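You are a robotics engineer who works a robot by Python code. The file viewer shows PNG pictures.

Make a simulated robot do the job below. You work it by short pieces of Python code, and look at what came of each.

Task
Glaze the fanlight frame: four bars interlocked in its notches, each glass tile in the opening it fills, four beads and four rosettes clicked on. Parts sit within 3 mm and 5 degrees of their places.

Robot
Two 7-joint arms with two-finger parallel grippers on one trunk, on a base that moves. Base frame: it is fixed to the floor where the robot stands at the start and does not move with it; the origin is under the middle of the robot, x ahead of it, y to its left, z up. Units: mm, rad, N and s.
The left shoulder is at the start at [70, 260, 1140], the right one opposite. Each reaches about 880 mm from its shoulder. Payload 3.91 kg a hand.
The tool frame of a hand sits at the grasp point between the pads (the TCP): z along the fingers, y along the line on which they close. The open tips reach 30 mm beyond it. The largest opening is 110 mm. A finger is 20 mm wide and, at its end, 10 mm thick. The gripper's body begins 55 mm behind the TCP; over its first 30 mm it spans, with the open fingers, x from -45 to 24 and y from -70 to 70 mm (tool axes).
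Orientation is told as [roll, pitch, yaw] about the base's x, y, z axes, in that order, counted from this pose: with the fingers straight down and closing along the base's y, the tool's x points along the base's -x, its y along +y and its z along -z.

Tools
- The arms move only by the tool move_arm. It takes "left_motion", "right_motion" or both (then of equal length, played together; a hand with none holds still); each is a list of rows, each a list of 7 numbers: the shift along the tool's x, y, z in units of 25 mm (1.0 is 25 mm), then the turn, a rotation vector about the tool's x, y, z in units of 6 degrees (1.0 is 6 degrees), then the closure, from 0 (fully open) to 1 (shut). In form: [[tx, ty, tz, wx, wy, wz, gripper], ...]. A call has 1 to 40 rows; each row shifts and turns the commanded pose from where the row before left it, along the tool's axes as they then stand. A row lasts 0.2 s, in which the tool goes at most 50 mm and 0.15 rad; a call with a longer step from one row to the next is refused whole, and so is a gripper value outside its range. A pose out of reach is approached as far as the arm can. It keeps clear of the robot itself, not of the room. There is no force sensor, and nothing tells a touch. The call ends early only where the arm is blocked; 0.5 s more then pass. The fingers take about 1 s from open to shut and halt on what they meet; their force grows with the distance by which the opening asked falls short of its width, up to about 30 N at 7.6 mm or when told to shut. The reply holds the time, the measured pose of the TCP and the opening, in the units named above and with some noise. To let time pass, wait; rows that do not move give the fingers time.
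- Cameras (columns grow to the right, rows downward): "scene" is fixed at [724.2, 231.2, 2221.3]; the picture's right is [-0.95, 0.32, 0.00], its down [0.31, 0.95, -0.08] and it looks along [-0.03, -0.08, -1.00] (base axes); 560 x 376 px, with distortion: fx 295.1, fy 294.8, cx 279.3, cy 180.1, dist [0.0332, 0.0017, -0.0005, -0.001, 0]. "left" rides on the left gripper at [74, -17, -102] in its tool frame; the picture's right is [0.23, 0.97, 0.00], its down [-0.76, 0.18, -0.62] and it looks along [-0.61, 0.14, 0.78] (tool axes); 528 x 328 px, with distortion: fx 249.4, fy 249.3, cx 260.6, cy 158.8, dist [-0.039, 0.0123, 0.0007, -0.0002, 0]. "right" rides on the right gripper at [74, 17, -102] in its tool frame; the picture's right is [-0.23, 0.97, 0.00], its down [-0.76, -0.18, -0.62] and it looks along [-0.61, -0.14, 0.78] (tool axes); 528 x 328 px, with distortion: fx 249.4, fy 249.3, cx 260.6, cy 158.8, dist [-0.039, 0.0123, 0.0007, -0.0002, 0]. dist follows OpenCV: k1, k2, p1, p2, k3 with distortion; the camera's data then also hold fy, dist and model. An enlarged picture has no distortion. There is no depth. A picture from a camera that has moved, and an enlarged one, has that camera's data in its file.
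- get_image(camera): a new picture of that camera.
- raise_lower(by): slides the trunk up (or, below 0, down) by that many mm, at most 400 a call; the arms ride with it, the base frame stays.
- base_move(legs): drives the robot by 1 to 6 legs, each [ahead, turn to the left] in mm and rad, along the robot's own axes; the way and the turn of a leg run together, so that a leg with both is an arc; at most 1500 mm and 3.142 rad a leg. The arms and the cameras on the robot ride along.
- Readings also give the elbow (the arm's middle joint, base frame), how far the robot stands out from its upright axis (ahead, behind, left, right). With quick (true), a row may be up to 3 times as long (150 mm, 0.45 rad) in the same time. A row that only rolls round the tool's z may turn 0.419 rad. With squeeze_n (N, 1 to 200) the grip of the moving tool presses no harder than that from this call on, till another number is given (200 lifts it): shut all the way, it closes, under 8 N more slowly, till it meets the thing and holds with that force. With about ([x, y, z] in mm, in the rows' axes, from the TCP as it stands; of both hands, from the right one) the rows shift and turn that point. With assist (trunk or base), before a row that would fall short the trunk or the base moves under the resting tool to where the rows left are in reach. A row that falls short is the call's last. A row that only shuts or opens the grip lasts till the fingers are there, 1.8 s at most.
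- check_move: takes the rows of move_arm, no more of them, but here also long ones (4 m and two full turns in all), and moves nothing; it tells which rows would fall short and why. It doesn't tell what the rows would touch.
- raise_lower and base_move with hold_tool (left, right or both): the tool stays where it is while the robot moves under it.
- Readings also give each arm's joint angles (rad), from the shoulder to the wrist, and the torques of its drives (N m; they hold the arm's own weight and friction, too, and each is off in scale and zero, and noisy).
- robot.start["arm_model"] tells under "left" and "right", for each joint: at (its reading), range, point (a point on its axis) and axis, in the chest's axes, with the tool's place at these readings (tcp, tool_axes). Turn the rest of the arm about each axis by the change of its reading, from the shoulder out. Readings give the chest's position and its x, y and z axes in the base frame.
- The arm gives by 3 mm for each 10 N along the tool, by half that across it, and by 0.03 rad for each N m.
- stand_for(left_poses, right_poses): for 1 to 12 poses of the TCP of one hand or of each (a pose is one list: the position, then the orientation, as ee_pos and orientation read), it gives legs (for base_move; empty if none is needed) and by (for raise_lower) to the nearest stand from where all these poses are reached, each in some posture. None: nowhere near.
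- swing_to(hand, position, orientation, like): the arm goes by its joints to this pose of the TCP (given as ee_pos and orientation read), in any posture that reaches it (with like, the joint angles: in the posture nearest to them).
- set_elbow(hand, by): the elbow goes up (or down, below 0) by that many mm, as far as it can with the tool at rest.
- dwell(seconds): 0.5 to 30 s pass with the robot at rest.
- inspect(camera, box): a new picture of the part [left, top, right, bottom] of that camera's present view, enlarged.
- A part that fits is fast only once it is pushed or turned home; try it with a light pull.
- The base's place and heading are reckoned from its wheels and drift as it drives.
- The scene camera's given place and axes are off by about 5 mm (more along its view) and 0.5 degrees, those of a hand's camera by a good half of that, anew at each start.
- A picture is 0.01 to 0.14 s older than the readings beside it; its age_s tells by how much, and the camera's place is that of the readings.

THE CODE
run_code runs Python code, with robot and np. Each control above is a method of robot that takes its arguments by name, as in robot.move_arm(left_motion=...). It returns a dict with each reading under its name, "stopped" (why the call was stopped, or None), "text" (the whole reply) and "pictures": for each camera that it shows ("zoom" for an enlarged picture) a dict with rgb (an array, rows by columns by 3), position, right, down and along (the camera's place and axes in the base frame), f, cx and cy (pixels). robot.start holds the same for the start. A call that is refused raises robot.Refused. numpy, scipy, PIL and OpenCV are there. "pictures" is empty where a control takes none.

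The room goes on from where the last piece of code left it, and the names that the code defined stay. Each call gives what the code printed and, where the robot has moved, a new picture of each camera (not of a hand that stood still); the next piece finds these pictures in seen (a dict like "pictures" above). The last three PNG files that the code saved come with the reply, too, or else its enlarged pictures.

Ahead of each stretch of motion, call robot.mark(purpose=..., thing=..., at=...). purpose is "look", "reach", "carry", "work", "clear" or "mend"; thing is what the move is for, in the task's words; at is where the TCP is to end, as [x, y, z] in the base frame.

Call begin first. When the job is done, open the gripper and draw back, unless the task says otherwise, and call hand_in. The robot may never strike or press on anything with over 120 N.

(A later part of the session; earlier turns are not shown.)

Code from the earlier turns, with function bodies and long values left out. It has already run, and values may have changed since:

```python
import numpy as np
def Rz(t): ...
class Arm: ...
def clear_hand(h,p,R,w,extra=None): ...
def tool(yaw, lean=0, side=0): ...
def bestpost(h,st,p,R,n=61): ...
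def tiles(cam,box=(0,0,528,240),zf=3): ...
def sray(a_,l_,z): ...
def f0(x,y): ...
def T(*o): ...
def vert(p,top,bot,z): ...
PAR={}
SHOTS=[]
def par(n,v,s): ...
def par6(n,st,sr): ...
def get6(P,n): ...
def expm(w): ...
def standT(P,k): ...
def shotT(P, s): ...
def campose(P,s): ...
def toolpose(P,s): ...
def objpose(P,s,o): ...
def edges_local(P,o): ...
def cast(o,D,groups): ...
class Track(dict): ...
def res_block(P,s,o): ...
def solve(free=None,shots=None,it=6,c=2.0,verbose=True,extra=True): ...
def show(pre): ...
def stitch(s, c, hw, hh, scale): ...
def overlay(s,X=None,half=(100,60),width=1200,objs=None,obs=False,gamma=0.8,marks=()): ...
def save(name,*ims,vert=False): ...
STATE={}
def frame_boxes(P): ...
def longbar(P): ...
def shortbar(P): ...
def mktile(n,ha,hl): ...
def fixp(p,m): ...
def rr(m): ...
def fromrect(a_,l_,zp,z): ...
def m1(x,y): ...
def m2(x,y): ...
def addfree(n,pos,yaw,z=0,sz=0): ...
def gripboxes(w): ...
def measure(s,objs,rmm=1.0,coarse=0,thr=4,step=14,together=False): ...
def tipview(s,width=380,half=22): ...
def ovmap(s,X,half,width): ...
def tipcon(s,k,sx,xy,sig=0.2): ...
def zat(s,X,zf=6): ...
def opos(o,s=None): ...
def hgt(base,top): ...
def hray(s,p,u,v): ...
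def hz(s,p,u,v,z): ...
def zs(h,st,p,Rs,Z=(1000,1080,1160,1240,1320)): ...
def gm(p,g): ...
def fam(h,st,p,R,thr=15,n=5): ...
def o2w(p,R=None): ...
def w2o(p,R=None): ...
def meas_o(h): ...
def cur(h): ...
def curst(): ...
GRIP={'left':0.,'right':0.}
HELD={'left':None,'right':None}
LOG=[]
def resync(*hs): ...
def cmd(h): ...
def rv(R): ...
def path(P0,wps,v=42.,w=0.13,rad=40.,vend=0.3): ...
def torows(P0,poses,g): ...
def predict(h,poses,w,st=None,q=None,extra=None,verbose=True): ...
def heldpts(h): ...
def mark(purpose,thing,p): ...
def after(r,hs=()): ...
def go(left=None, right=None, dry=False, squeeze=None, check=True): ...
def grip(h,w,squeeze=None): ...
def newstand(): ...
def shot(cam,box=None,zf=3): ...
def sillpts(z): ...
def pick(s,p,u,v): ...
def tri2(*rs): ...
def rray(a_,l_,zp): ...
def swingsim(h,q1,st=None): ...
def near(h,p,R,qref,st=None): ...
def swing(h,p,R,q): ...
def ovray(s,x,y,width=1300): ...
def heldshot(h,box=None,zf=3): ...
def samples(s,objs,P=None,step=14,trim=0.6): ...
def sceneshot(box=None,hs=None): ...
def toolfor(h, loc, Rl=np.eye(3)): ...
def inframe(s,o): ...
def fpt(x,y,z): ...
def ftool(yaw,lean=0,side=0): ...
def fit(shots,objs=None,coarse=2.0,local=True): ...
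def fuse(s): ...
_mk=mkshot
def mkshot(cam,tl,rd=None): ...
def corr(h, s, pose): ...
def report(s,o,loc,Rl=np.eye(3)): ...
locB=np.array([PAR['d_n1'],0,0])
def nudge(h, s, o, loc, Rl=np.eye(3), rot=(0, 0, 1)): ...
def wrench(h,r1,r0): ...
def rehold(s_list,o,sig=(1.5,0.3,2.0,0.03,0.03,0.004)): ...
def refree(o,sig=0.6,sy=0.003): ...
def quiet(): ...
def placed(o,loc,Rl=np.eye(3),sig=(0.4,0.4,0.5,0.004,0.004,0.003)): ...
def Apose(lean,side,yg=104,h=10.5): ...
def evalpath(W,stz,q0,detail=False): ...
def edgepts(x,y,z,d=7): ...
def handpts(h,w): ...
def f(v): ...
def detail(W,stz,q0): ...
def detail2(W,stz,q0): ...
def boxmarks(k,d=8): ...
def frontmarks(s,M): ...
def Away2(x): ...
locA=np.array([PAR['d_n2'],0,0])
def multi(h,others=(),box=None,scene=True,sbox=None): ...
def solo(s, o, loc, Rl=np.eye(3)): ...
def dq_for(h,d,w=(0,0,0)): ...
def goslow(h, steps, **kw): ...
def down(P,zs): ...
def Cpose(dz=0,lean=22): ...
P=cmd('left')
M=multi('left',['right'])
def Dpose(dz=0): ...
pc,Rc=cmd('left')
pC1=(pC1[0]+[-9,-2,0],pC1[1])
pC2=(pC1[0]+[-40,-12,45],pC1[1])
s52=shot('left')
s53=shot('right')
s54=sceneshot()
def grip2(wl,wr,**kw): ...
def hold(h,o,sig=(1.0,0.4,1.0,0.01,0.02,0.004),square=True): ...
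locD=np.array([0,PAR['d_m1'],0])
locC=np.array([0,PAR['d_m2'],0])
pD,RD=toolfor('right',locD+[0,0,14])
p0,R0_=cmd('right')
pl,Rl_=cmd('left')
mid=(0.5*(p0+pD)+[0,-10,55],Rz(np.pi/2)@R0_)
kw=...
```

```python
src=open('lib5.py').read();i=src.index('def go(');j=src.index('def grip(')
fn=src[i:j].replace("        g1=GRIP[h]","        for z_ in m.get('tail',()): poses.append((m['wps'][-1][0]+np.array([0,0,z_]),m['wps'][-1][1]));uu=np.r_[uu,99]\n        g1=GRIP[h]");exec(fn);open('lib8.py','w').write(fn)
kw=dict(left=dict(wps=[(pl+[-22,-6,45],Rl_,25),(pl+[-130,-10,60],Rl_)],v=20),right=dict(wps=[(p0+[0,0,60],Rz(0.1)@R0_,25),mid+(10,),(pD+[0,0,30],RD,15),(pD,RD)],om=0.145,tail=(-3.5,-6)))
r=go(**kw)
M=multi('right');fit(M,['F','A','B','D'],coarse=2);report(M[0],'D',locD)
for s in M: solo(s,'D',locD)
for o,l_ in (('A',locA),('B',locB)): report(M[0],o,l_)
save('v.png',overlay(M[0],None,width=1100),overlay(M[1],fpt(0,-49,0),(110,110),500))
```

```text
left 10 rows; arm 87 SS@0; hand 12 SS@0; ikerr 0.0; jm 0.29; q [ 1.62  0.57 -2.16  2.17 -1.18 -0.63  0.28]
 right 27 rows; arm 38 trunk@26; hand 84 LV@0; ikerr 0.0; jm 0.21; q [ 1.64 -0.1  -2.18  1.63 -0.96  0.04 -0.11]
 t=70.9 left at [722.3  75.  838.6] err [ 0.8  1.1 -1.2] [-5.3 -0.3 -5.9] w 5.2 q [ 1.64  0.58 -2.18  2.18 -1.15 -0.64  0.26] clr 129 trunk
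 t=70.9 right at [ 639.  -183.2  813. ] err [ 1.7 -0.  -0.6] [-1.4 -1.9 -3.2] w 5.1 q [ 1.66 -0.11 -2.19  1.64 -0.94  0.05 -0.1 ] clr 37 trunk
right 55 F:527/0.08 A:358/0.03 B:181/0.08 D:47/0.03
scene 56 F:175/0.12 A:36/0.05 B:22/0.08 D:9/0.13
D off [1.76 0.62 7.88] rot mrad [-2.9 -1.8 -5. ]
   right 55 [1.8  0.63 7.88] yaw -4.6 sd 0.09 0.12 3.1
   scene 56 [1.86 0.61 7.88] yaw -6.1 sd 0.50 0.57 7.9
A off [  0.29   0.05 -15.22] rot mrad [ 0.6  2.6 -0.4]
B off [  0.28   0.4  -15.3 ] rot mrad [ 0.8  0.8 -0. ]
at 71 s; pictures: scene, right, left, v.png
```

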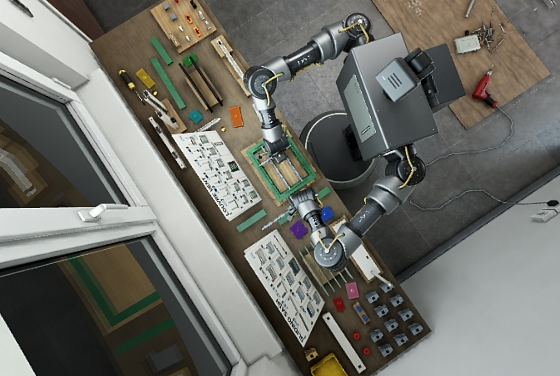

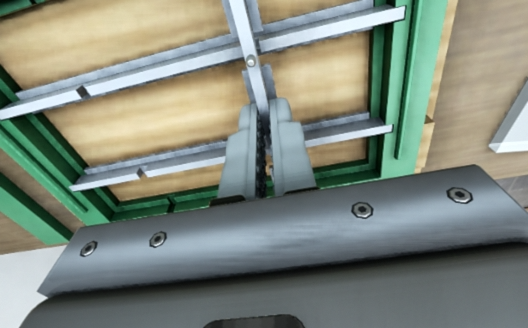

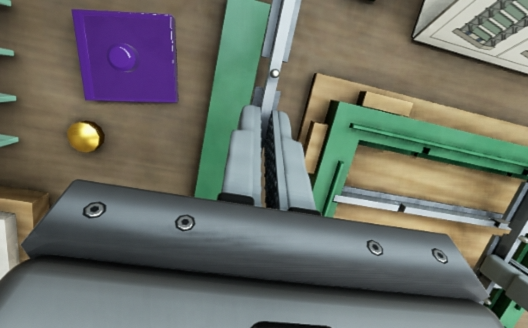

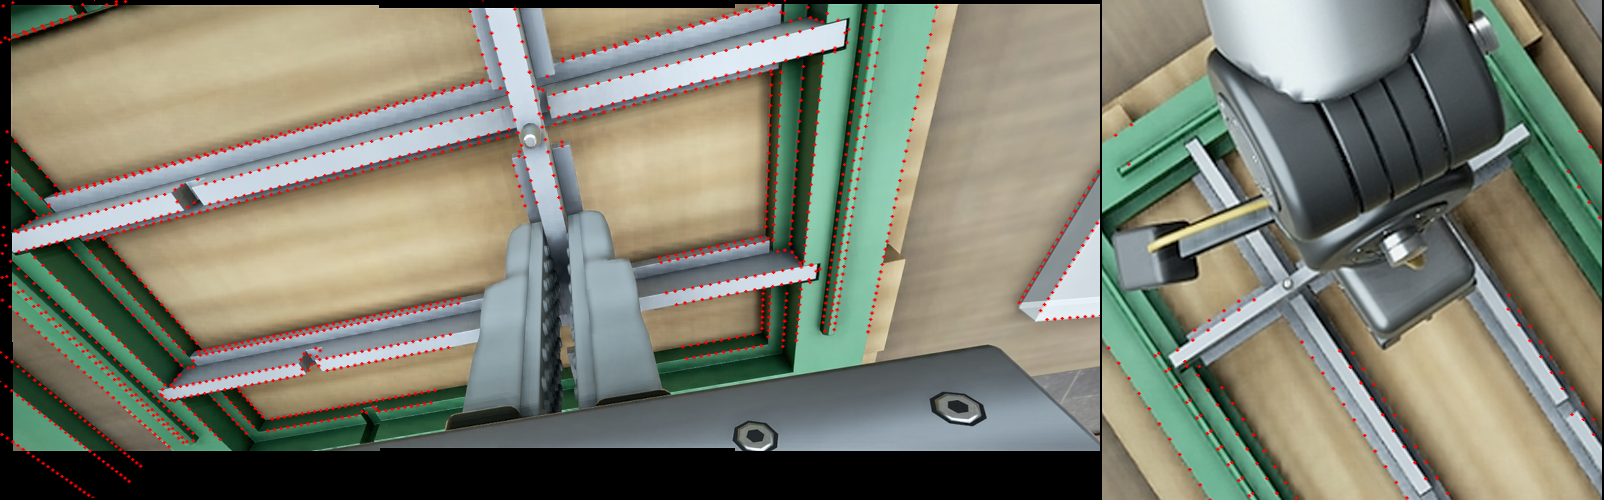

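```python
tgt=locD+[0.1,0.12,0]
P=nudge('right',M[0],'D',tgt);r=goslow('right',down(P,[7.5,5,2.8,1.3]))
M=multi('right');fit(M,['F','A','B','D'],coarse=1.5);report(M[0],'D',locD)
for s in M: solo(s,'D',locD)
quiet()
```

```text
t=71.9 right at [ 636.  -183.4  807.4] err [0.4 0.3 0.4] [ 0.6 -3.9 -0.2] w 5.1 q [ 1.64 -0.11 -2.2   1.64 -0.94  0.04 -0.1 ] clr 37 trunk
right 57 F:498/0.09 A:352/0.03 B:187/0.07 D:47/0.03
scene 58 F:184/0.12 A:39/0.08 B:22/0.09 D:8/0.05
D off [-1.17  0.56  2.59] rot mrad [-3.  -2.9  4. ]
   right 57 [-1.18  0.55  2.59] yaw 4.9 sd 0.09 0.11 2.8
   scene 58 [-1.01  0.56  2.59] yaw 4.8 sd 0.50 0.57 8.3
at 72 s; pictures: scene, right
```

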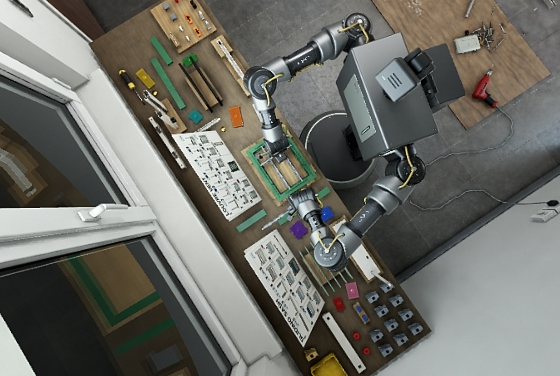

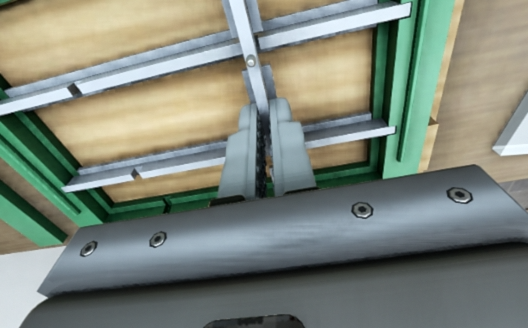

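```python
r=robot.dwell(seconds=1.0);after(r,['right'])
M=multi('right',scene=False);fit(M,['F','A','B','D'],coarse=1.5);report(M[0],'D',locD)
for i in (55,57,59): print(SHOTS[i]['rd']['right_joint angles'],SHOTS[i]['rd']['right_joint torques'],SHOTS[i]['rd']['chest position'],SHOTS[i]['rd']['chest axes'][2])
print(dq_for('right',(0,0,-1))[0]*1e3,dq_for('right',(-1.66,-0.5,-6.6),(0,0,0.005))[0]*1e3);print(dq_for('right',(0,0,-1))[1]/1e3);print(dq_for('right',(0,0,-1))[2]);quiet()
```

```text
t=72.9 right at [ 635.8 -183.4  807.4] err [0.2 0.3 0.4] [-0.4 -3.9  1.8] w 5.1 q [ 1.64 -0.11 -2.2   1.64 -0.94  0.04 -0.1 ] clr 37 trunk
right 59 F:493/0.10 A:353/0.04 B:190/0.06 D:47/0.04
D off [-1.52  0.64  2.46] rot mrad [-3.9 -2.7  4.5]
[1.655, -0.112, -2.19, 1.639, -0.941, 0.049, -0.096] [22.68, 0.41, 6.58, -0.38, 0.02, -0.13, -0.11] [212.5, 1.8, 1202.6] [0.0003, 0.0004, 1.0]
[1.644, -0.113, -2.196, 1.641, -0.935, 0.037, -0.103] [22.12, -0.6, 6.19, 0.13, 0.12, -0.16, -0.12] [212.5, 1.6, 1202.7] [0.0003, 0.0002, 1.0]
[1.644, -0.113, -2.196, 1.642, -0.937, 0.037, -0.101] [22.39, 0.17, 6.25, 0.36, 0.05, -0.11, -0.11] [212.5, 1.6, 1202.7] [0.0003, 0.0002, 1.0]
[-2.04 -0.49 -1.25 -1.82  0.88 -1.01 -1.03] [-12.77  -1.35  -8.71  -4.4    6.44 -10.5   -7.61]
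[[ 0.38  0.15  0.05 -0.39  0.03 -0.19 -0.  ]
 [-0.11 -0.4   0.42  0.06  0.27  0.02 -0.  ]
 [ 0.38  0.02  0.21 -0.03 -0.    0.    0.  ]]
[[-0.27  0.07  0.98  0.04  0.99  0.11 -0.01]
 [-0.96 -0.02 -0.16  0.59 -0.11  0.99 -0.  ]
 [-0.   -1.    0.07  0.8   0.03 -0.   -1.  ]]
at 73 s; pictures: scene
```

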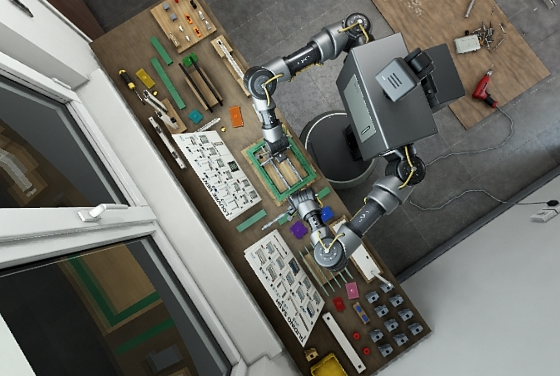

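```python
P=nudge('right',M[0],'D',tgt);r=goslow('right',down(P,[1.6,1.3,1.3,1.3,1.3]))
M=multi('right',scene=False);fit(M,['F','A','B','D'],coarse=1.5);report(M[0],'D',locD);print(r['right_joint angles'],r['right_joint torques']);quiet()
```

```text
t=74.0 right at [ 637.6 -182.4  806.3] err [0.5 1.8 0.4] [0.6 0.1 3.3] w 5.1 q [ 1.64 -0.11 -2.2   1.63 -0.93  0.04 -0.11] clr 37 trunk
right 60 F:470/0.09 A:360/0.04 B:186/0.06 D:47/0.03
D off [ 0.34 -0.48  0.98] rot mrad [-3.2 -2.   4.1]
[1.642, -0.112, -2.197, 1.634, -0.934, 0.04, -0.11] [22.06, -0.3, 5.9, -0.28, 0.05, -0.12, -0.17]
at 74 s; pictures: scene
```

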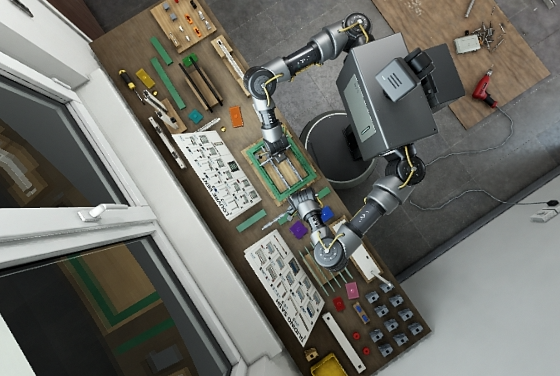

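```python
mark('work','short bar',toolfor('right',locD+[0,0,-16])[0])
P=nudge('right',M[0],'D',tgt+[0.05,-0.05,0],rot=(0,0,0.7));r=goslow('right',down(P,[0.8,0.4,-0.6,-1.8,-3]))
M=multi('right');n=rehold(M,'D',(0.3,0.1,0.5,0.002,0.03,0.002));fit(M,['F','A','B','D'],coarse=2);report(M[0],'D',locD);show(n);quiet()
```

```text
t=75.3 right at [ 637.6 -183.7  802.4] err [ 0.6 -0.1  0.5] [-1.4  1.1 -1.8] w 5.1 q [ 1.63 -0.12 -2.2   1.62 -0.93  0.04 -0.11] clr 37 trunk
right 61 F:449/0.09 A:359/0.05 B:190/0.05 D:46/0.03
scene 62 F:177/0.10 A:37/0.08 B:22/0.08 D:8/0.08
D off [ 0.1   0.09 -2.25] rot mrad [-3.8  1.  -3.4]
h42D515_0=-0.03(0.13) h42D515_1=-0.0063(0.0664) h42D515_2=-0.02(0.40) h42D515_3=0.0000(0.0019) h42D515_4=-0.0015(0.0119) h42D515_5=-0.0004(0.0015)
at 75 s; pictures: scene, right
```

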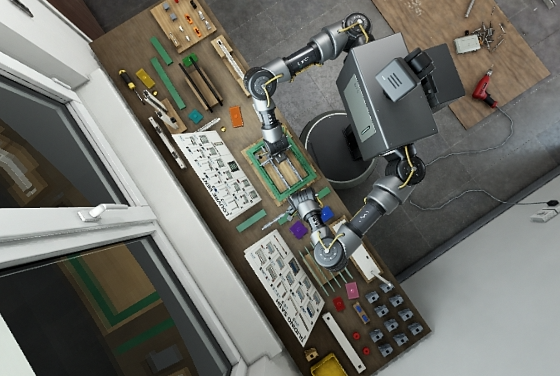

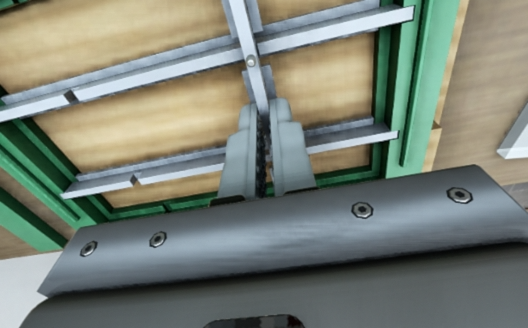

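```python
P=nudge('right',M[0],'D',locD+[0.3,0.25,0],rot=(0,0,0.3));r=goslow('right',down(P,[-4.2,-6,-7.5,-9,-11]))
M=multi('right',scene=False);n=rehold(M,'D',(0.3,0.1,0.5,0.002,0.03,0.002));fit(M,['F','A','B','D'],coarse=2);report(M[0],'D',locD);show(n);print(wrench('right',r,SHOTS[60]['rd']));quiet()
```

```text
t=76.5 right at [ 637.  -181.7  793.9] err [-0.2  1.8  0.8] [-1.4  1.1 -2.8] w 5.1 q [ 1.61 -0.12 -2.21  1.61 -0.93  0.03 -0.12] clr 37 trunk
right 63 F:355/0.10 A:351/0.03 B:194/0.05 D:47/0.02
D off [  0.61   0.26 -11.46] rot mrad [-3.9 -1.7 -2.8]
h43D527_0=0.01(0.17) h43D527_1=-0.0309(0.0686) h43D527_2=-0.01(0.40) h43D527_3=-0.0002(0.0019) h43D527_4=0.0021(0.0146) h43D527_5=-0.0008(0.0017)
(array([ 0.8, -1.8,  0.2]), array([0.27, 0.4 , 0.13]))
at 77 s; pictures: scene, right
```

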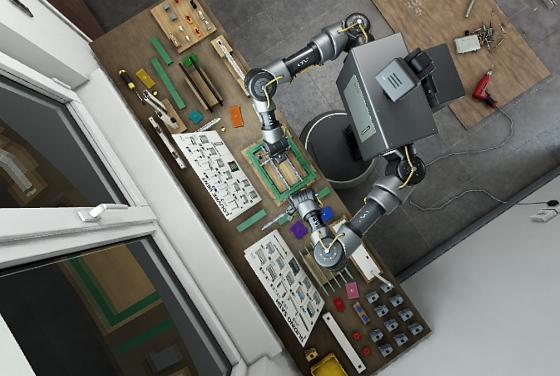

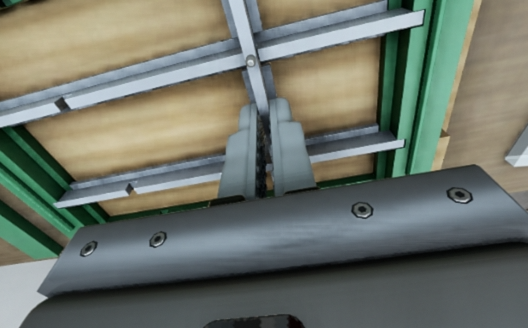

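```python
P=nudge('right',M[0],'D',locD+[0.3,0.2,0],rot=(0,0,0));r=goslow('right',down(P,[-14,-16.5,-18]));print(wrench('right',r,SHOTS[60]['rd']))
s=heldshot('right');fit([s],['F','A','B','D'],coarse=2);report(s,'D',locD)
assert inframe(s,'D')[0][2]<-14.3
r=grip('right',20);placed('D',locD+[0.3,0.2,-15.6])
def Tpose(o,dz=0,yaw=180):
    p,R=opos(o);return p+[0,0,PAR['t_h']+30.8+dz],R@tool(yaw)
pc,Rc=cmd('right');pC_,RC_=toolfor('left',locC+[0,0,13])
mark('carry','short bar',toolfor('left',locC+[0,0,-16])[0])
r=go(right=dict(wps=[(pc+[0,0,50],Rc,25),Tpose('white',75),Tpose('white',25)],w=40,wfrom=1),left=dict(wps=[(pC_+[10,10,35],RC_,25),(pC_,RC_)],pre=4,tail=(-3.5,-6,-6,-6)))
M=multi('left');s=shot('right');fit(M+[s],['F','A','B','C','D','white'],coarse=2);report(M[0],'C',locC)
for s in M: solo(s,'C',locC)
for o,l_ in (('A',locA),('B',locB),('D',locD)): report(M[0],o,l_)
save('v.png',overlay(M[0],None,width=1000),overlay(M[1],fpt(0,20,0),(130,110),600))
```

```text
t=77.4 right at [ 636.6 -182.5  791.3] err [-0.2  1.   4.7] [-0.4 -1.9 -0.8] w 5.1 q [ 1.61 -0.12 -2.21  1.6  -0.92  0.02 -0.12] clr 36 trunk
(array([1.1, 0.1, 6.4]), array([-0.31,  0.26,  0.1 ]))
right 64 F:322/0.10 A:350/0.05 B:197/0.06 D:45/0.04
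D off [ -0.03   0.33 -14.98] rot mrad [-4.5 -6.8 -1.7]
 t=78.1 right at [ 638.1 -182.8  787.1] err [1.3 0.8 0.5] [-0.4 -1.9 -0.8] w 20.3 q [ 1.6  -0.12 -2.22  1.6  -0.92  0.02 -0.12] clr 36 trunk
 left 16 rows; arm 19 trunk@11; hand 31 SS@0; ikerr 0.1; jm 0.07; q [ 1.57 -0.25 -2.27  2.24 -1.39 -0.56  1.26]
 right 10 rows; arm 37 trunk@0; hand 59 cradle@9; ikerr 0.0; jm 0.21; q [ 1.71  0.49 -2.35  1.98 -0.86 -0.15 -0.32]
 t=81.4 left at [563.2 -71.9 811.1] err [ 0.8  0.8 -1.3] [-7.  -4.5 -7.9] w 5.2 q [ 1.62 -0.29 -2.33  2.26 -1.3  -0.57  1.26] clr 14 trunk
 t=81.4 right at [ 564.7 -415.7  808.7] err [ 0.  -0.2  1.5] [ 2.3 -1.3  5.3] w 40.1 q [ 1.61  0.57 -2.15  1.97 -1.04 -0.18 -0.36] clr 128 trunk
left 65 F:699/0.05 A:71/0.15 B:187/0.07 C:51/0.05 D:134/0.06
scene 66 F:198/0.16 A:19/0.10 B:10/0.20 D:9/0.05 white:6/0.21
right 67 F:229/0.09 B:30/0.07 C:4/0.23 D:32/0.13 white:83/0.09
C off [-1.82  0.43  5.64] rot mrad [-7.  -3.4 -7.5]
   left 65 [-1.81  0.44  5.64] yaw -7.0 sd 2.00 0.10 2.7
   scene 66 [-1.82  0.43  5.64] yaw -7.5 sd 2.00 0.10 2.7
A off [  0.26   0.01 -15.27] rot mrad [ 1.3  3.9 -0.3]
B off [  0.27   0.4  -15.31] rot mrad [ 0.7  1.4 -0.2]
D off [ -0.07   0.19 -15.41] rot mrad [ 0.7  1.4 -2.1]
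at 81 s; pictures: scene, right, left, v.png
```

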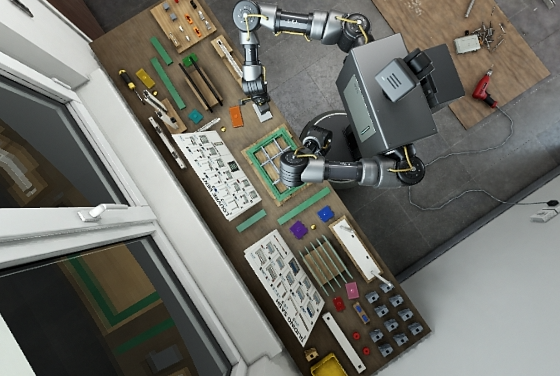

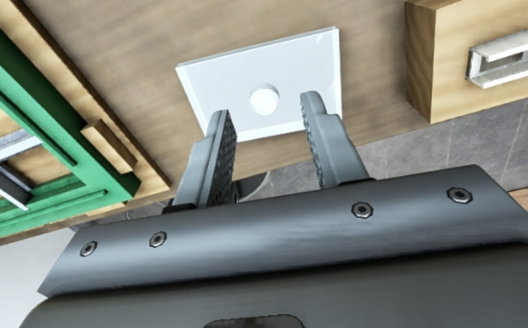

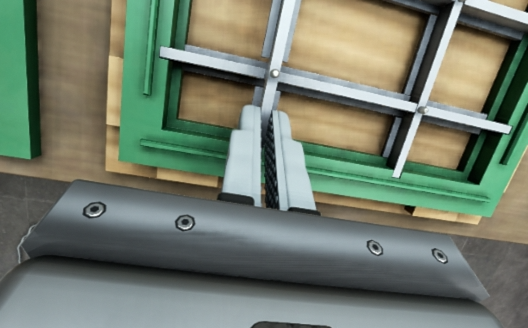

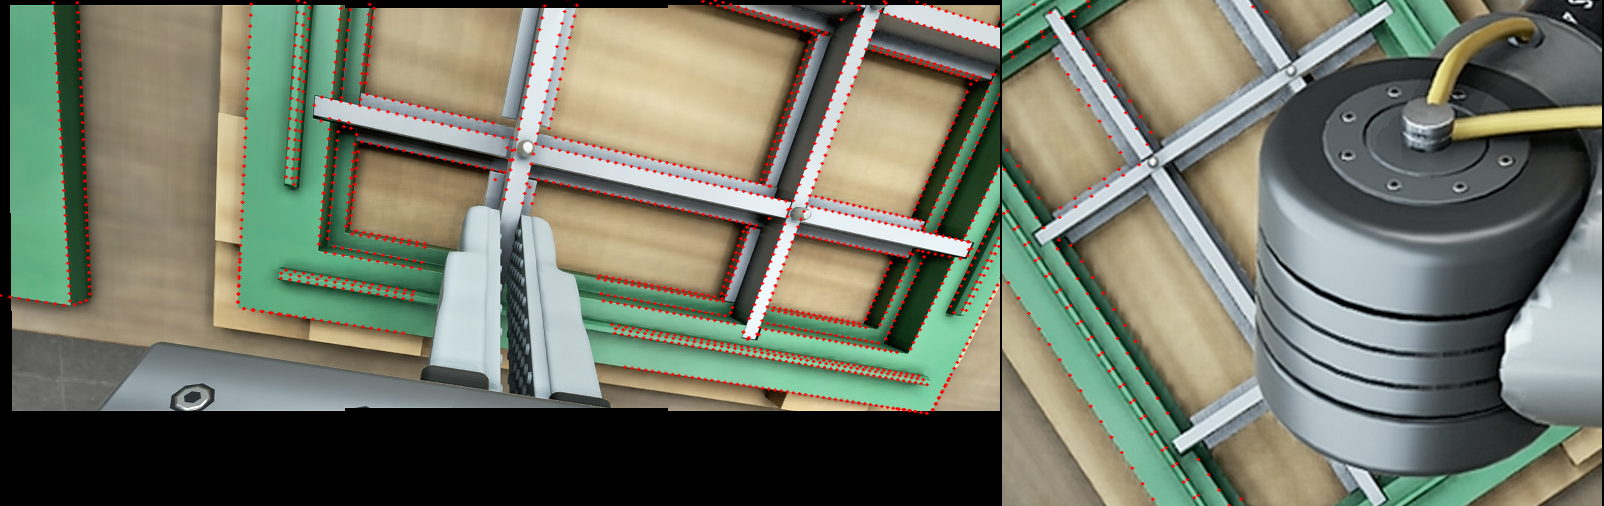

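```python
s=M[0];t,R=objpose(PAR,s,'C');zat(s,t+R@[-40,0,10]);
print(measure(s,['C'],1.5,0,step=7));M[1]['occ']=[(c,r_-12) for c,r_ in M[1]['occ']];print(measure(M[1],['C'],1.5,0,step=7))
solve(free=lambda k:k.startswith(('sh','h','in')),verbose=False);report(s,'C',locC)
for x in M: solo(x,'C',locC)
t,R=objpose(PAR,s,'C');pin=np.array([[PAR['d_n1']+2.5*np.cos(u),2.5*np.sin(u),PAR['b_bh']] for u in np.linspace(0,6.28,16)])@R.T+t
save('v.png',overlay(s,t+R@[-40,0,10],(24,24),700,objs=['C'],obs=False,marks=[pin]),overlay(M[1],t+R@[80,0,10],(24,24),700,objs=['C','F']))
```

```text
C:54/0.06
C:9/0.08
C off [-1.86  0.35  5.41] rot mrad [-8.4 -3.2 -7.3]
   left 65 [-1.85  0.38  5.41] yaw -5.9 sd 2.00 0.10 2.5
   scene 66 [-1.86  0.4   5.41] yaw -7.3 sd 2.00 0.72 9.0
at 81 s; pictures: v.png
```

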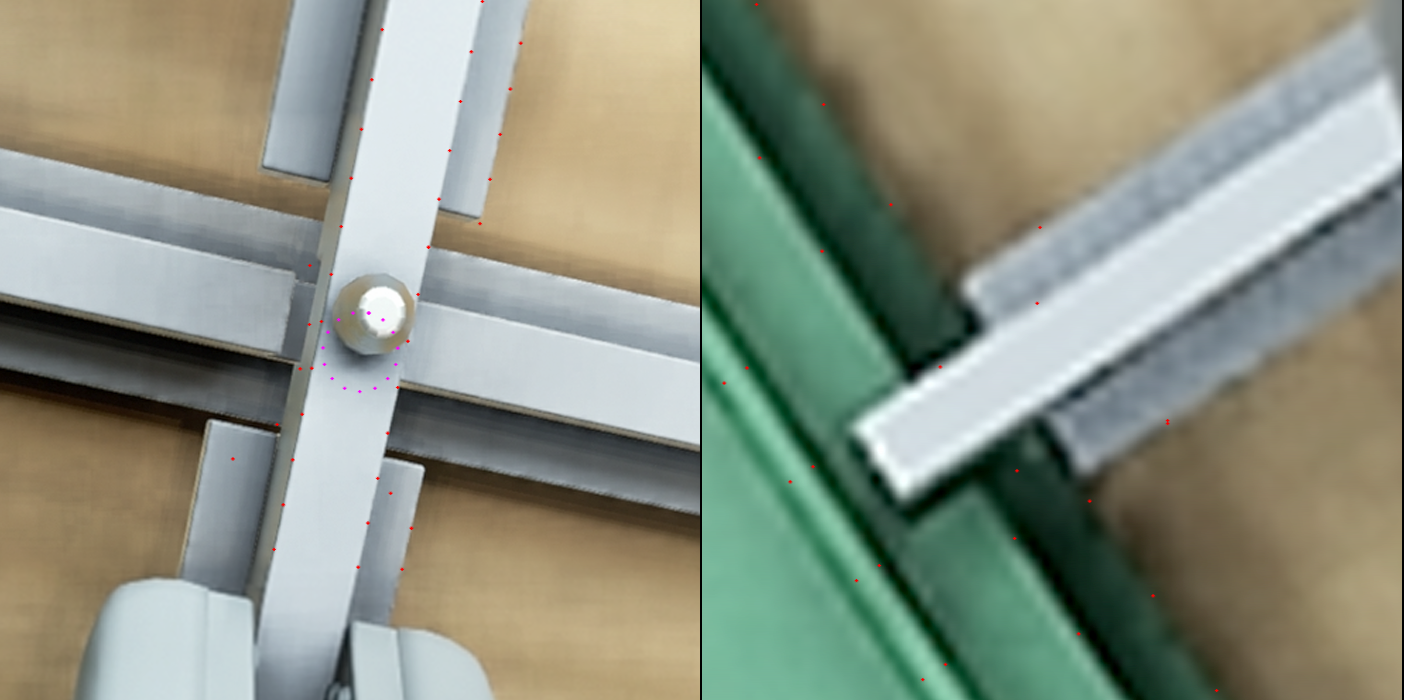

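```python
def slide(shots,o,d,sig=(0.8,0.3,0.8,0.004,0.01,0.003)):
    k=STATE[o];v=get6(PAR,k[1]);Rh=expm(v[3:])@k[3];dd=Rh@np.array(d,float)
    for i in range(3): PAR[k[1]+str(i)]+=dd[i]
    return rehold(shots,o,sig)
old=STATE['C'];Ms=[x for x in SHOTS[65:68]];n=slide(Ms,'C',[2.4,0,0]);fit(Ms,['F','A','B','C','D'],coarse=0);show(n);report(M[0],'C',locC)
for x in M: solo(x,'C',locC)
t,R=objpose(PAR,s,'C');pin=np.array([[PAR['d_n1']+2.5*np.cos(u),2.5*np.sin(u),PAR['b_bh']] for u in np.linspace(0,6.28,16)])@R.T+t
save('v.png',overlay(s,t+R@[-40,0,10],(18,14),500,objs=['C'],obs=False,marks=[pin]))
```

```text
left 65 F:696/0.06 A:71/0.15 B:192/0.08 C:53/0.04 D:134/0.06
scene 66 F:215/0.16 A:22/0.10 B:13/0.17 C:5/0.11 D:18/0.08
right 67 F:229/0.14 B:30/0.06 C:6/0.40 D:32/0.13
h46C557_0=0.30(0.19) h46C557_1=0.02(0.09) h46C557_2=0.43(0.51) h46C557_3=0.0006(0.0031) h46C557_4=0.0036(0.0084) h46C557_5=-0.0014(0.0018)
C off [0.99 0.3  5.14] rot mrad [-8.4 -6.9 -5.7]
   left 65 [0.53 0.33 5.14] yaw -4.9 sd 0.13 0.10 2.5
   scene 66 [0.65 0.32 5.14] yaw -6.0 sd 0.50 0.74 9.2
at 81 s; pictures: v.png
```

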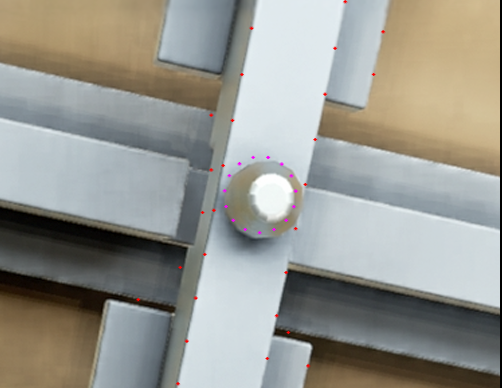

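```python
SHOTS[67]['state'].pop('C');SHOTS[67]['obs'].pop('C')
def mkshot(cam,tl,rd=None):
    s=fuse(_mk(cam,tl,rd))
    s['state']={o:k for o,k in s['state'].items() if k[0]!='held' or (cam!='scene' and o==HELD[cam])};return s
fit(M,['F','A','B','C','D'],coarse=0);report(M[0],'C',locC)
tgt=locC+[0.2,0.1,0]
P=nudge('left',M[0],'C',tgt,rot=(0,0,0.8));r=goslow('left',down(P,[4.5,2.8,1.5,1.5,1.5]))
M=multi('left');fit(M,['F','A','B','C','D'],coarse=1);report(M[0],'C',locC)
for x in M: solo(x,'C',locC)
quiet()
```

```text
left 65 F:696/0.06 A:71/0.16 B:192/0.08 C:53/0.03 D:134/0.06
scene 66 F:215/0.16 A:22/0.10 B:13/0.17 C:5/0.02 D:18/0.07
C off [0.54 0.3  5.02] rot mrad [-7.9 -3.6 -6.4]
 t=82.8 left at [562.5 -72.4 808. ] err [ 0.5  0.9 -0.8] [-8.8  0.5 -5.7] w 5.2 q [ 1.62 -0.29 -2.33  2.24 -1.3  -0.58  1.26] clr 14 trunk
left 68 F:674/0.05 A:66/0.17 B:214/0.05 C:53/0.04 D:134/0.05
scene 69 F:198/0.16 A:19/0.08 B:10/0.17 D:10/0.04
C off [-0.    0.59  0.89] rot mrad [-8.2 -2.2  2.6]
   left 68 [0.   0.6  0.89] yaw 2.6 sd 0.17 0.10 2.7
   scene 69 [-0.    0.59  0.89] yaw 2.6 sd 0.17 0.10 2.7
at 83 s; pictures: scene, left
```

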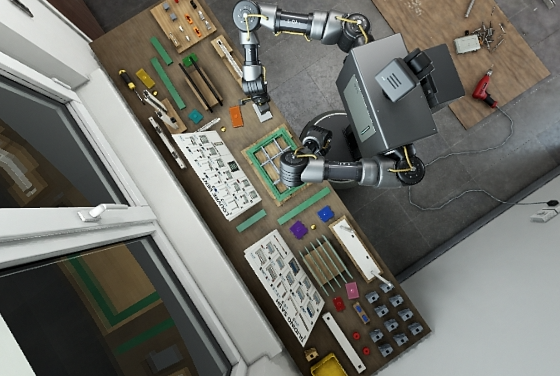

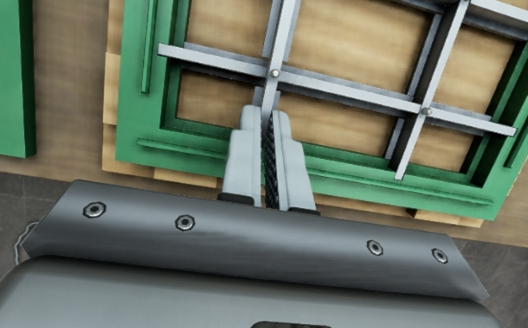

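```python
mark('work','short bar',toolfor('left',locC+[0,0,-16])[0])
P=nudge('left',M[0],'C',tgt+[-0.05,0.05,0],rot=(0,0,0.5));r=goslow('left',down(P,[0.8,0.4,-0.6,-1.8,-3]))
M=multi('left');M[1]['occ']=[(c,r_-12) for c,r_ in M[1]['occ']];n=rehold(M,'C',(0.3,0.1,0.5,0.002,0.03,0.002));fit(M,['F','A','B','C','D'],coarse=1);report(M[0],'C',locC);show(n)
save('v.png',overlay(M[0],fpt(-40,61,8),(24,20),500),overlay(M[1],fpt(80,61,5),(24,20),500))
```

```text
t=84.1 left at [561.7 -72.3 802.8] err [-0.5  1.4 -2.1] [ -8.8 -11.5  -4.5] w 5.2 q [ 1.61 -0.3  -2.34  2.23 -1.3  -0.58  1.27] clr 14 trunk
left 70 F:669/0.05 A:66/0.16 B:255/0.06 C:53/0.03 D:135/0.06
scene 71 F:217/0.16 A:22/0.08 B:13/0.14 C:5/0.02 D:17/0.06
C off [ 0.75  0.24 -1.94] rot mrad [ -7.6 -13.4   3.1]
h48C575_0=-0.01(0.20) h48C575_1=0.0121(0.0673) h48C575_2=0.05(0.37) h48C575_3=-0.0000(0.0019) h48C575_4=0.0023(0.0163) h48C575_5=-0.0002(0.0017)
at 84 s; pictures: scene, left, v.png
```

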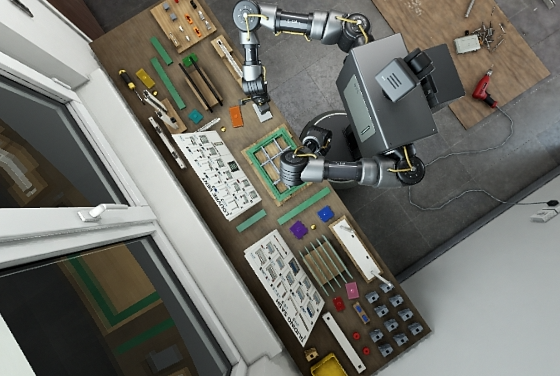

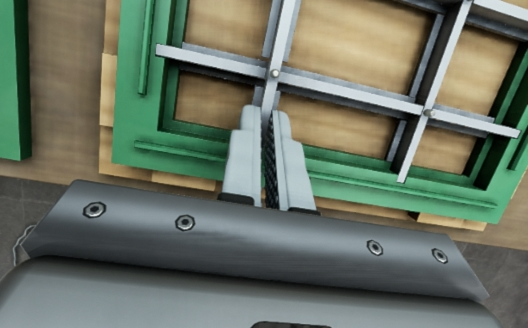

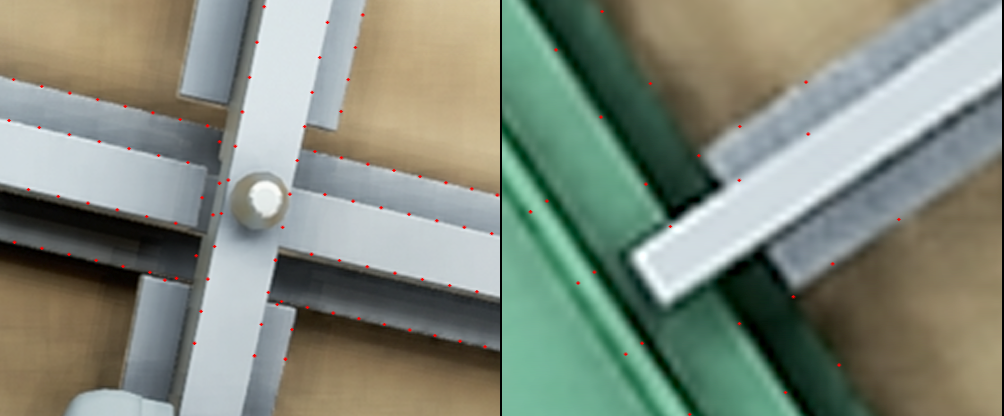

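```python
P=cmd('left');P=(P[0]+[-0.9,-0.3,0],Rz(-0.002)@P[1]);r=goslow('left',down(P,[0.3,0.3,-0.8,-2.2]))
M=multi('left');M[1]['occ']=[(c,r_-12) for c,r_ in M[1]['occ']];n=rehold(M,'C',(0.3,0.1,0.5,0.002,0.03,0.002));fit(M,['F','A','B','C','D'],coarse=1);report(M[0],'C',locC);show(n)
save('v.png',overlay(M[0],fpt(-40,61,8),(24,20),500),overlay(M[1],fpt(80,61,5),(24,20),500))
```

```text
t=85.2 left at [560.9 -73.2 800.1] err [-0.4  0.7 -2.6] [-6.9 -2.6  0.3] w 5.2 q [ 1.6  -0.3  -2.34  2.23 -1.3  -0.59  1.26] clr 14 trunk
left 72 F:645/0.05 A:48/0.20 B:267/0.07 C:53/0.03 D:135/0.05
scene 73 F:215/0.14 A:22/0.08 B:14/0.13 C:5/0.05 D:20/0.07
C off [-0.27 -0.09 -5.61] rot mrad [-8.9 -8.4  2.9]
h49C587_0=0.08(0.20) h49C587_1=0.0449(0.0673) h49C587_2=0.02(0.37) h49C587_3=-0.0000(0.0019) h49C587_4=0.0025(0.0163) h49C587_5=0.0001(0.0017)
at 85 s; pictures: scene, left, v.png
```

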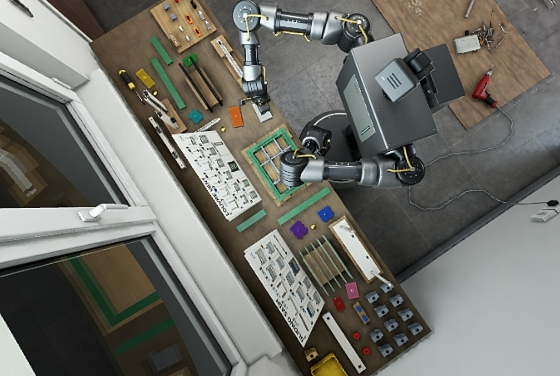

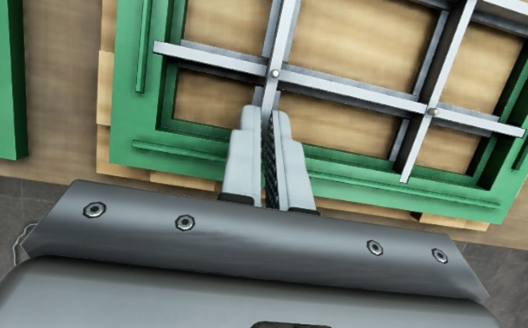

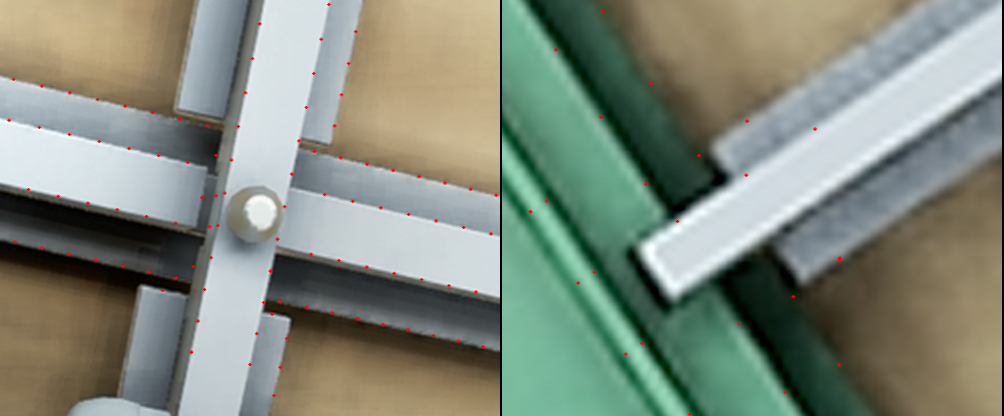

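```python
P=nudge('left',M[0],'C',locC+[0.15,0.2,0],rot=(0,0,0));r=goslow('left',down(P,[-6,-7,-8.3,-9.7,-11]))
M=multi('left');M[1]['occ']=[(c,r_-12) for c,r_ in M[1]['occ']];n=rehold(M,'C',(0.3,0.1,0.5,0.002,0.03,0.002));fit(M,['F','A','B','C','D'],coarse=1);report(M[0],'C',locC);show(n);print(wrench('left',r,SHOTS[68]['rd']));quiet()
```

```text
t=86.6 left at [562.7 -72.  794.8] err [ 0.9  1.7 -2.5] [-6.9 -2.6  0.3] w 5.2 q [ 1.58 -0.29 -2.35  2.21 -1.29 -0.6   1.24] clr 15 trunk
left 74 F:623/0.04 A:39/0.19 B:238/0.04 C:53/0.03 D:133/0.06
scene 75 F:212/0.14 A:22/0.08 B:14/0.14 C:5/0.25 D:28/0.06
C off [  0.59  -0.13 -11.27] rot mrad [ -9.  -13.3   2.4]
h50C599_0=-0.01(0.19) h50C599_1=0.0414(0.0678) h50C599_2=-0.06(0.37) h50C599_3=-0.0003(0.0019) h50C599_4=0.0062(0.0163) h50C599_5=0.0004(0.0017)
(array([-0.1, -1.9, -1.3]), array([ 0.41, -0.14,  0.13]))
at 87 s; pictures: scene, left
```

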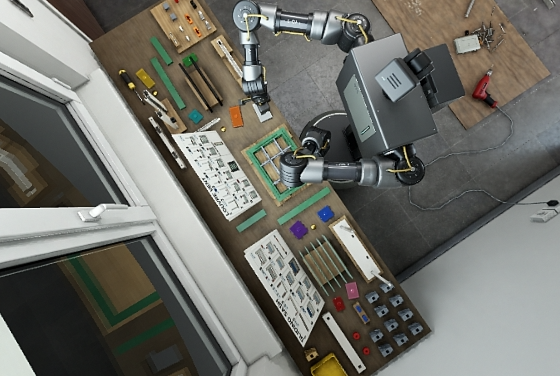

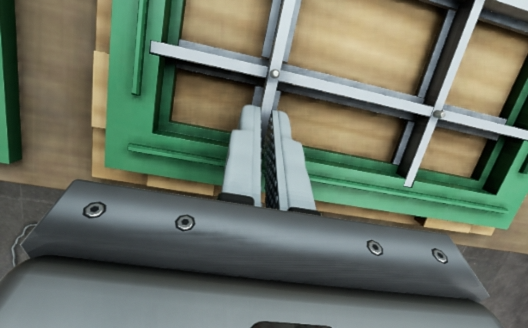

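```python
P=nudge('left',M[0],'C',locC+[0.1,0.0,0],rot=(0,0,0));r=goslow('left',down(P,[-13.5,-15.8,-17]))
s=heldshot('left');fit([s],['F','A','B','C','D'],coarse=1);report(s,'C',locC)
assert inframe(s,'C')[0][2]<-14
r=grip('left',15);placed('C',locC+[0.2,0,-15.5],sig=(0.4,0.4,1,0.004,0.01,0.003))
def Tpose(o,dz=0,yaw=180):
    p,R=opos(o);return p+[0,0,PAR['t_h']+30.4+dz],R@tool(yaw)
pc,Rc=cmd('left')
kw=dict(left=dict(wps=[(pc+[0,3,50],Rc,25),Tpose('blue',70)+(35,),Tpose('blue',22)],w=36,wfrom=1),right=dict(wps=[Tpose('white',0)],v=12))
go(**kw,dry=True);fam('left',curst(),*Tpose('blue'));quiet()
```

```text
t=87.5 left at [561.7 -72.1 793.1] err [0.4 1.5 1.5] [ -6.1 -13.6  -1.4] w 5.2 q [ 1.57 -0.3  -2.36  2.2  -1.3  -0.61  1.26] clr 13 trunk
left 76 F:615/0.04 A:34/0.19 B:234/0.03 C:51/0.06 D:132/0.07
C off [  0.04  -0.36 -13.01] rot mrad [ -8.7 -23.    1.7]
Traceback (most recent call last):
  File "code87", line 4, in <module>
    assert inframe(s,'C')[0][2]<-14
           ^^^^^^^^^^^^^^^^^^^^^^^^
AssertionError
at 88 s; pictures: scene, 875_zoom.png, 876_zoom.png, 877_zoom.png
```

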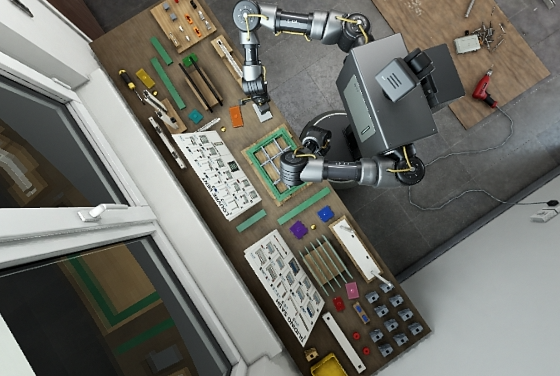

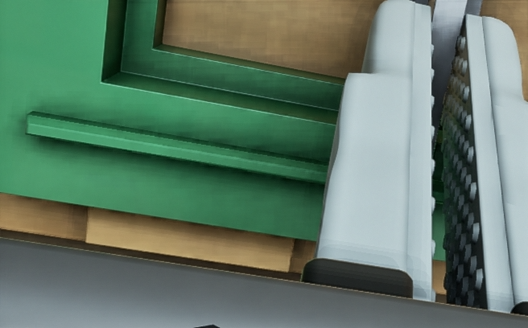

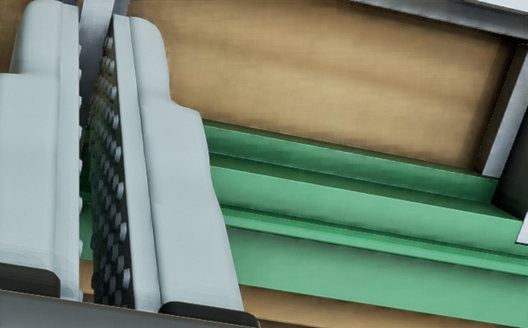

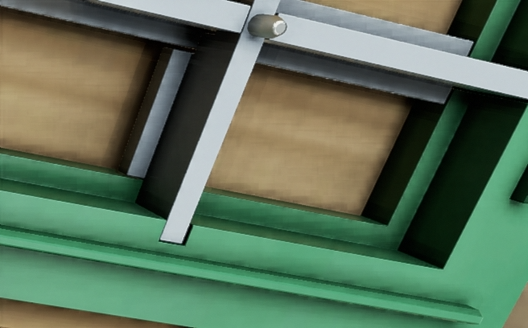

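```python
r=grip('left',15);placed('C',locC+[0.1,-0.1,-15.4],sig=(0.5,0.5,1.5,0.004,0.02,0.003))
s=shot('left');s2=sceneshot();s2['occ']=[(c,r_-12) for c,r_ in s2['occ']];fit([s,s2],['F','A','B','C','D'],coarse=1.5);report(s,'C',locC)
def Tpose(o,dz=0,yaw=180):
    p,R=opos(o);return p+[0,0,PAR['t_h']+30.4+dz],R@tool(yaw)
pc,Rc=cmd('left')
kw=dict(left=dict(wps=[(pc+[0,3,50],Rc,25),Tpose('blue',70)+(35,),Tpose('blue',22)],w=36,wfrom=1),right=dict(wps=[Tpose('white',0)],v=12))
go(**kw,dry=True);fam('left',curst(),*Tpose('blue'))
save('v.png',overlay(s,fpt(-40,61,0),(24,20),500),overlay(s2,fpt(80,61,0),(24,20),500))
```

```text
t=88.3 left at [559.7 -72.7 790.5] err [-1.6  0.9 -1.1] [-3.3 -4.6 -1.2] w 15.3 q [ 1.57 -0.3  -2.36  2.2  -1.3  -0.6   1.25] clr 13 trunk
left 77 F:572/0.04 A:21/0.25 B:257/0.07 C:72/0.05 D:135/0.05
scene 78 F:217/0.14 A:22/0.11 B:14/0.14 C:7/0.06 D:24/0.09
C off [  0.25   0.06 -15.38] rot mrad [1.1 9.5 0.3]
 left 11 rows; arm 14 trunk@0; hand 24 lbase@10; ikerr 49.0; jm 0.08; q [ 1.62  0.94 -2.32  2.35 -1.   -0.46 -0.01]
 right 5 rows; arm 115 cradle@4; hand 52 cradle@4; ikerr 0.1; jm 0.40; q [ 1.55  0.55 -2.16  1.92 -1.   -0.21 -0.39]
 check: every row is in reach
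    [ 1.1   1.04 -1.65  2.3  -1.35 -0.49 -0.06] 21 [ 613.  420. 1099.]
    [ 1.34  1.01 -1.98  2.3  -1.17 -0.49 -0.06] 21 [ 633.  409. 1135.]
    [ 1.49  0.96 -2.22  2.3  -1.02 -0.49 -0.06] 21 [ 649.  394. 1162.]
    [ 1.56 -0.23  2.34  2.3   0.95 -0.49 -0.03] 21 [ 683.    8. 1174.]
    [ 1.63 -0.16  2.46  2.3   0.8  -0.49 -0.03] 21 [ 694.   30. 1197.]
at 88 s; pictures: scene, left, v.png
```

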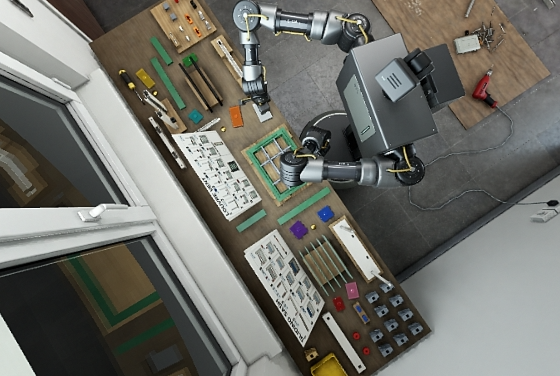

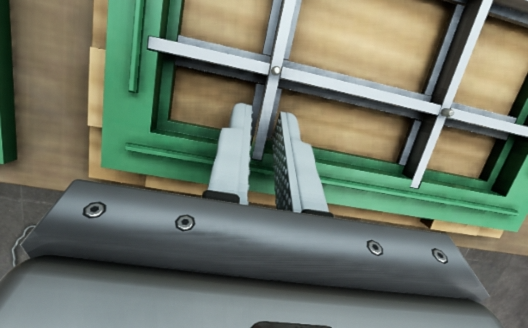

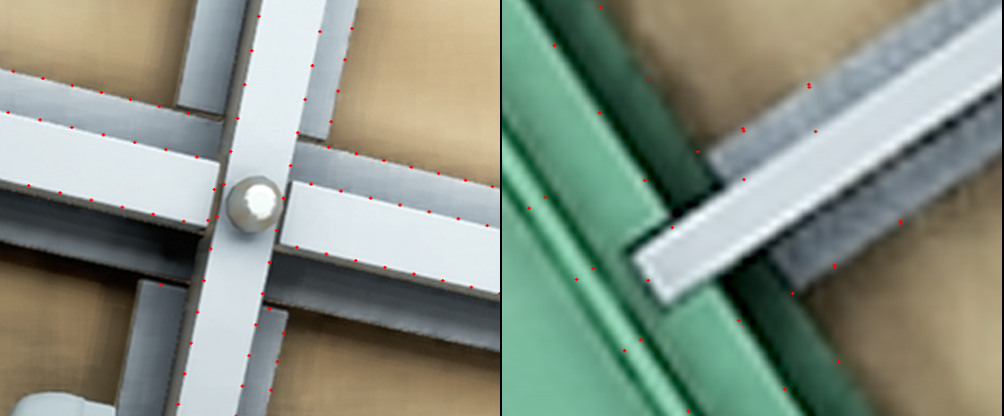

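```python
via=(np.array([625,60,855.]),ftool(180,-6))
kw=dict(left=dict(wps=[(pc+[8,3,45],Rc,25),via+(50,),Tpose('blue',50)+(25,),Tpose('blue',0)],w=36,wfrom=1),right=dict(wps=[Tpose('white',0)],v=12))
mark('reach','glass tiles (white, blue)',Tpose('white')[0])
r=go(**kw)
s=shot('left');s2=shot('right');fit([s,s2],['F','white','blue','E1'],coarse=2)
for x,o in ((s,'blue'),(s2,'white')):
    tp,tR=toolpose(PAR,x);p,R=opos(o);print(o,R.T@(tp+tR[:,2]*30-p))
r=grip2(0,0)
for h,o,x in (('left','blue',s),('right','white',s2)):
    hold(h,o,(0.8,0.8,0.6,0.008,0.008,0.015),square=False)
s=shot('left');s2=shot('right');fit([s,s2],['white','blue'],coarse=2.5);show((STATE['white'][1],STATE['blue'][1]))
save('v.png',overlay(s,cur('left')[0]-[0,0,30],(55,45),700),overlay(s2,cur('right')[0]-[0,0,30],(65,50),750))
```

```text
left 11 rows; arm 16 trunk@0; hand 19 lbase@10; ikerr 0.1; jm 0.09; q [ 1.59  0.91 -2.39  2.3  -0.9  -0.49 -0.06]
 right 5 rows; arm 115 cradle@4; hand 52 cradle@4; ikerr 0.1; jm 0.40; q [ 1.55  0.55 -2.16  1.92 -1.   -0.21 -0.39]
 t=91.0 left at [600.3 194.3 781.7] err [ 0.5  2.8 -0.1] [ 1.2 -4.2  0.2] w 36.6 q [ 1.44  0.98 -2.17  2.28 -1.03 -0.5  -0.09] clr 19 post2
 t=91.0 right at [ 564.9 -414.7  782.5] err [0.3 0.7 0.8] [ 1.9 -1.5  5. ] w 40.1 q [ 1.55  0.55 -2.18  1.92 -0.98 -0.21 -0.4 ] clr 117 cradle
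left 79 F:27/0.10 blue:61/0.12 E1:122/0.18
right 80 F:142/0.15 white:107/0.05
blue [0.86 2.25 9.56]
white [-0.31 -0.35 11.82]
 t=91.7 left at [599.2 192.  780.4] err [-0.6  0.6 -1.4] [ 1.2 -6.2 -8.8] w 19.0 q [ 1.44  0.98 -2.17  2.28 -1.04 -0.51 -0.09] clr 18 post2
 t=91.7 right at [ 564.6 -415.2  782.4] err [0.  0.3 0.6] [ 2.8 -2.6 -5. ] w 19.0 q [ 1.55  0.55 -2.18  1.92 -0.99 -0.22 -0.39] clr 116 cradle
left 81 blue:59/0.07
right 82 white:113/0.10
h54blue_0=-0.16(0.12) h54blue_1=-1.02(0.12) h54blue_2=-0.11(0.23) h54blue_3=-0.0024(0.0075) h54blue_4=0.0007(0.0042) h54blue_5=0.0106(0.0040) h54white_0=0.77(0.10) h54white_1=-0.37(0.08) h54white_2=0.49(0.16) h54white_3=0.0034(0.0057) h54white_4=0.0024(0.0043) h54white_5=0.0015(0.0025)
at 92 s; pictures: scene, right, left, v.png
```

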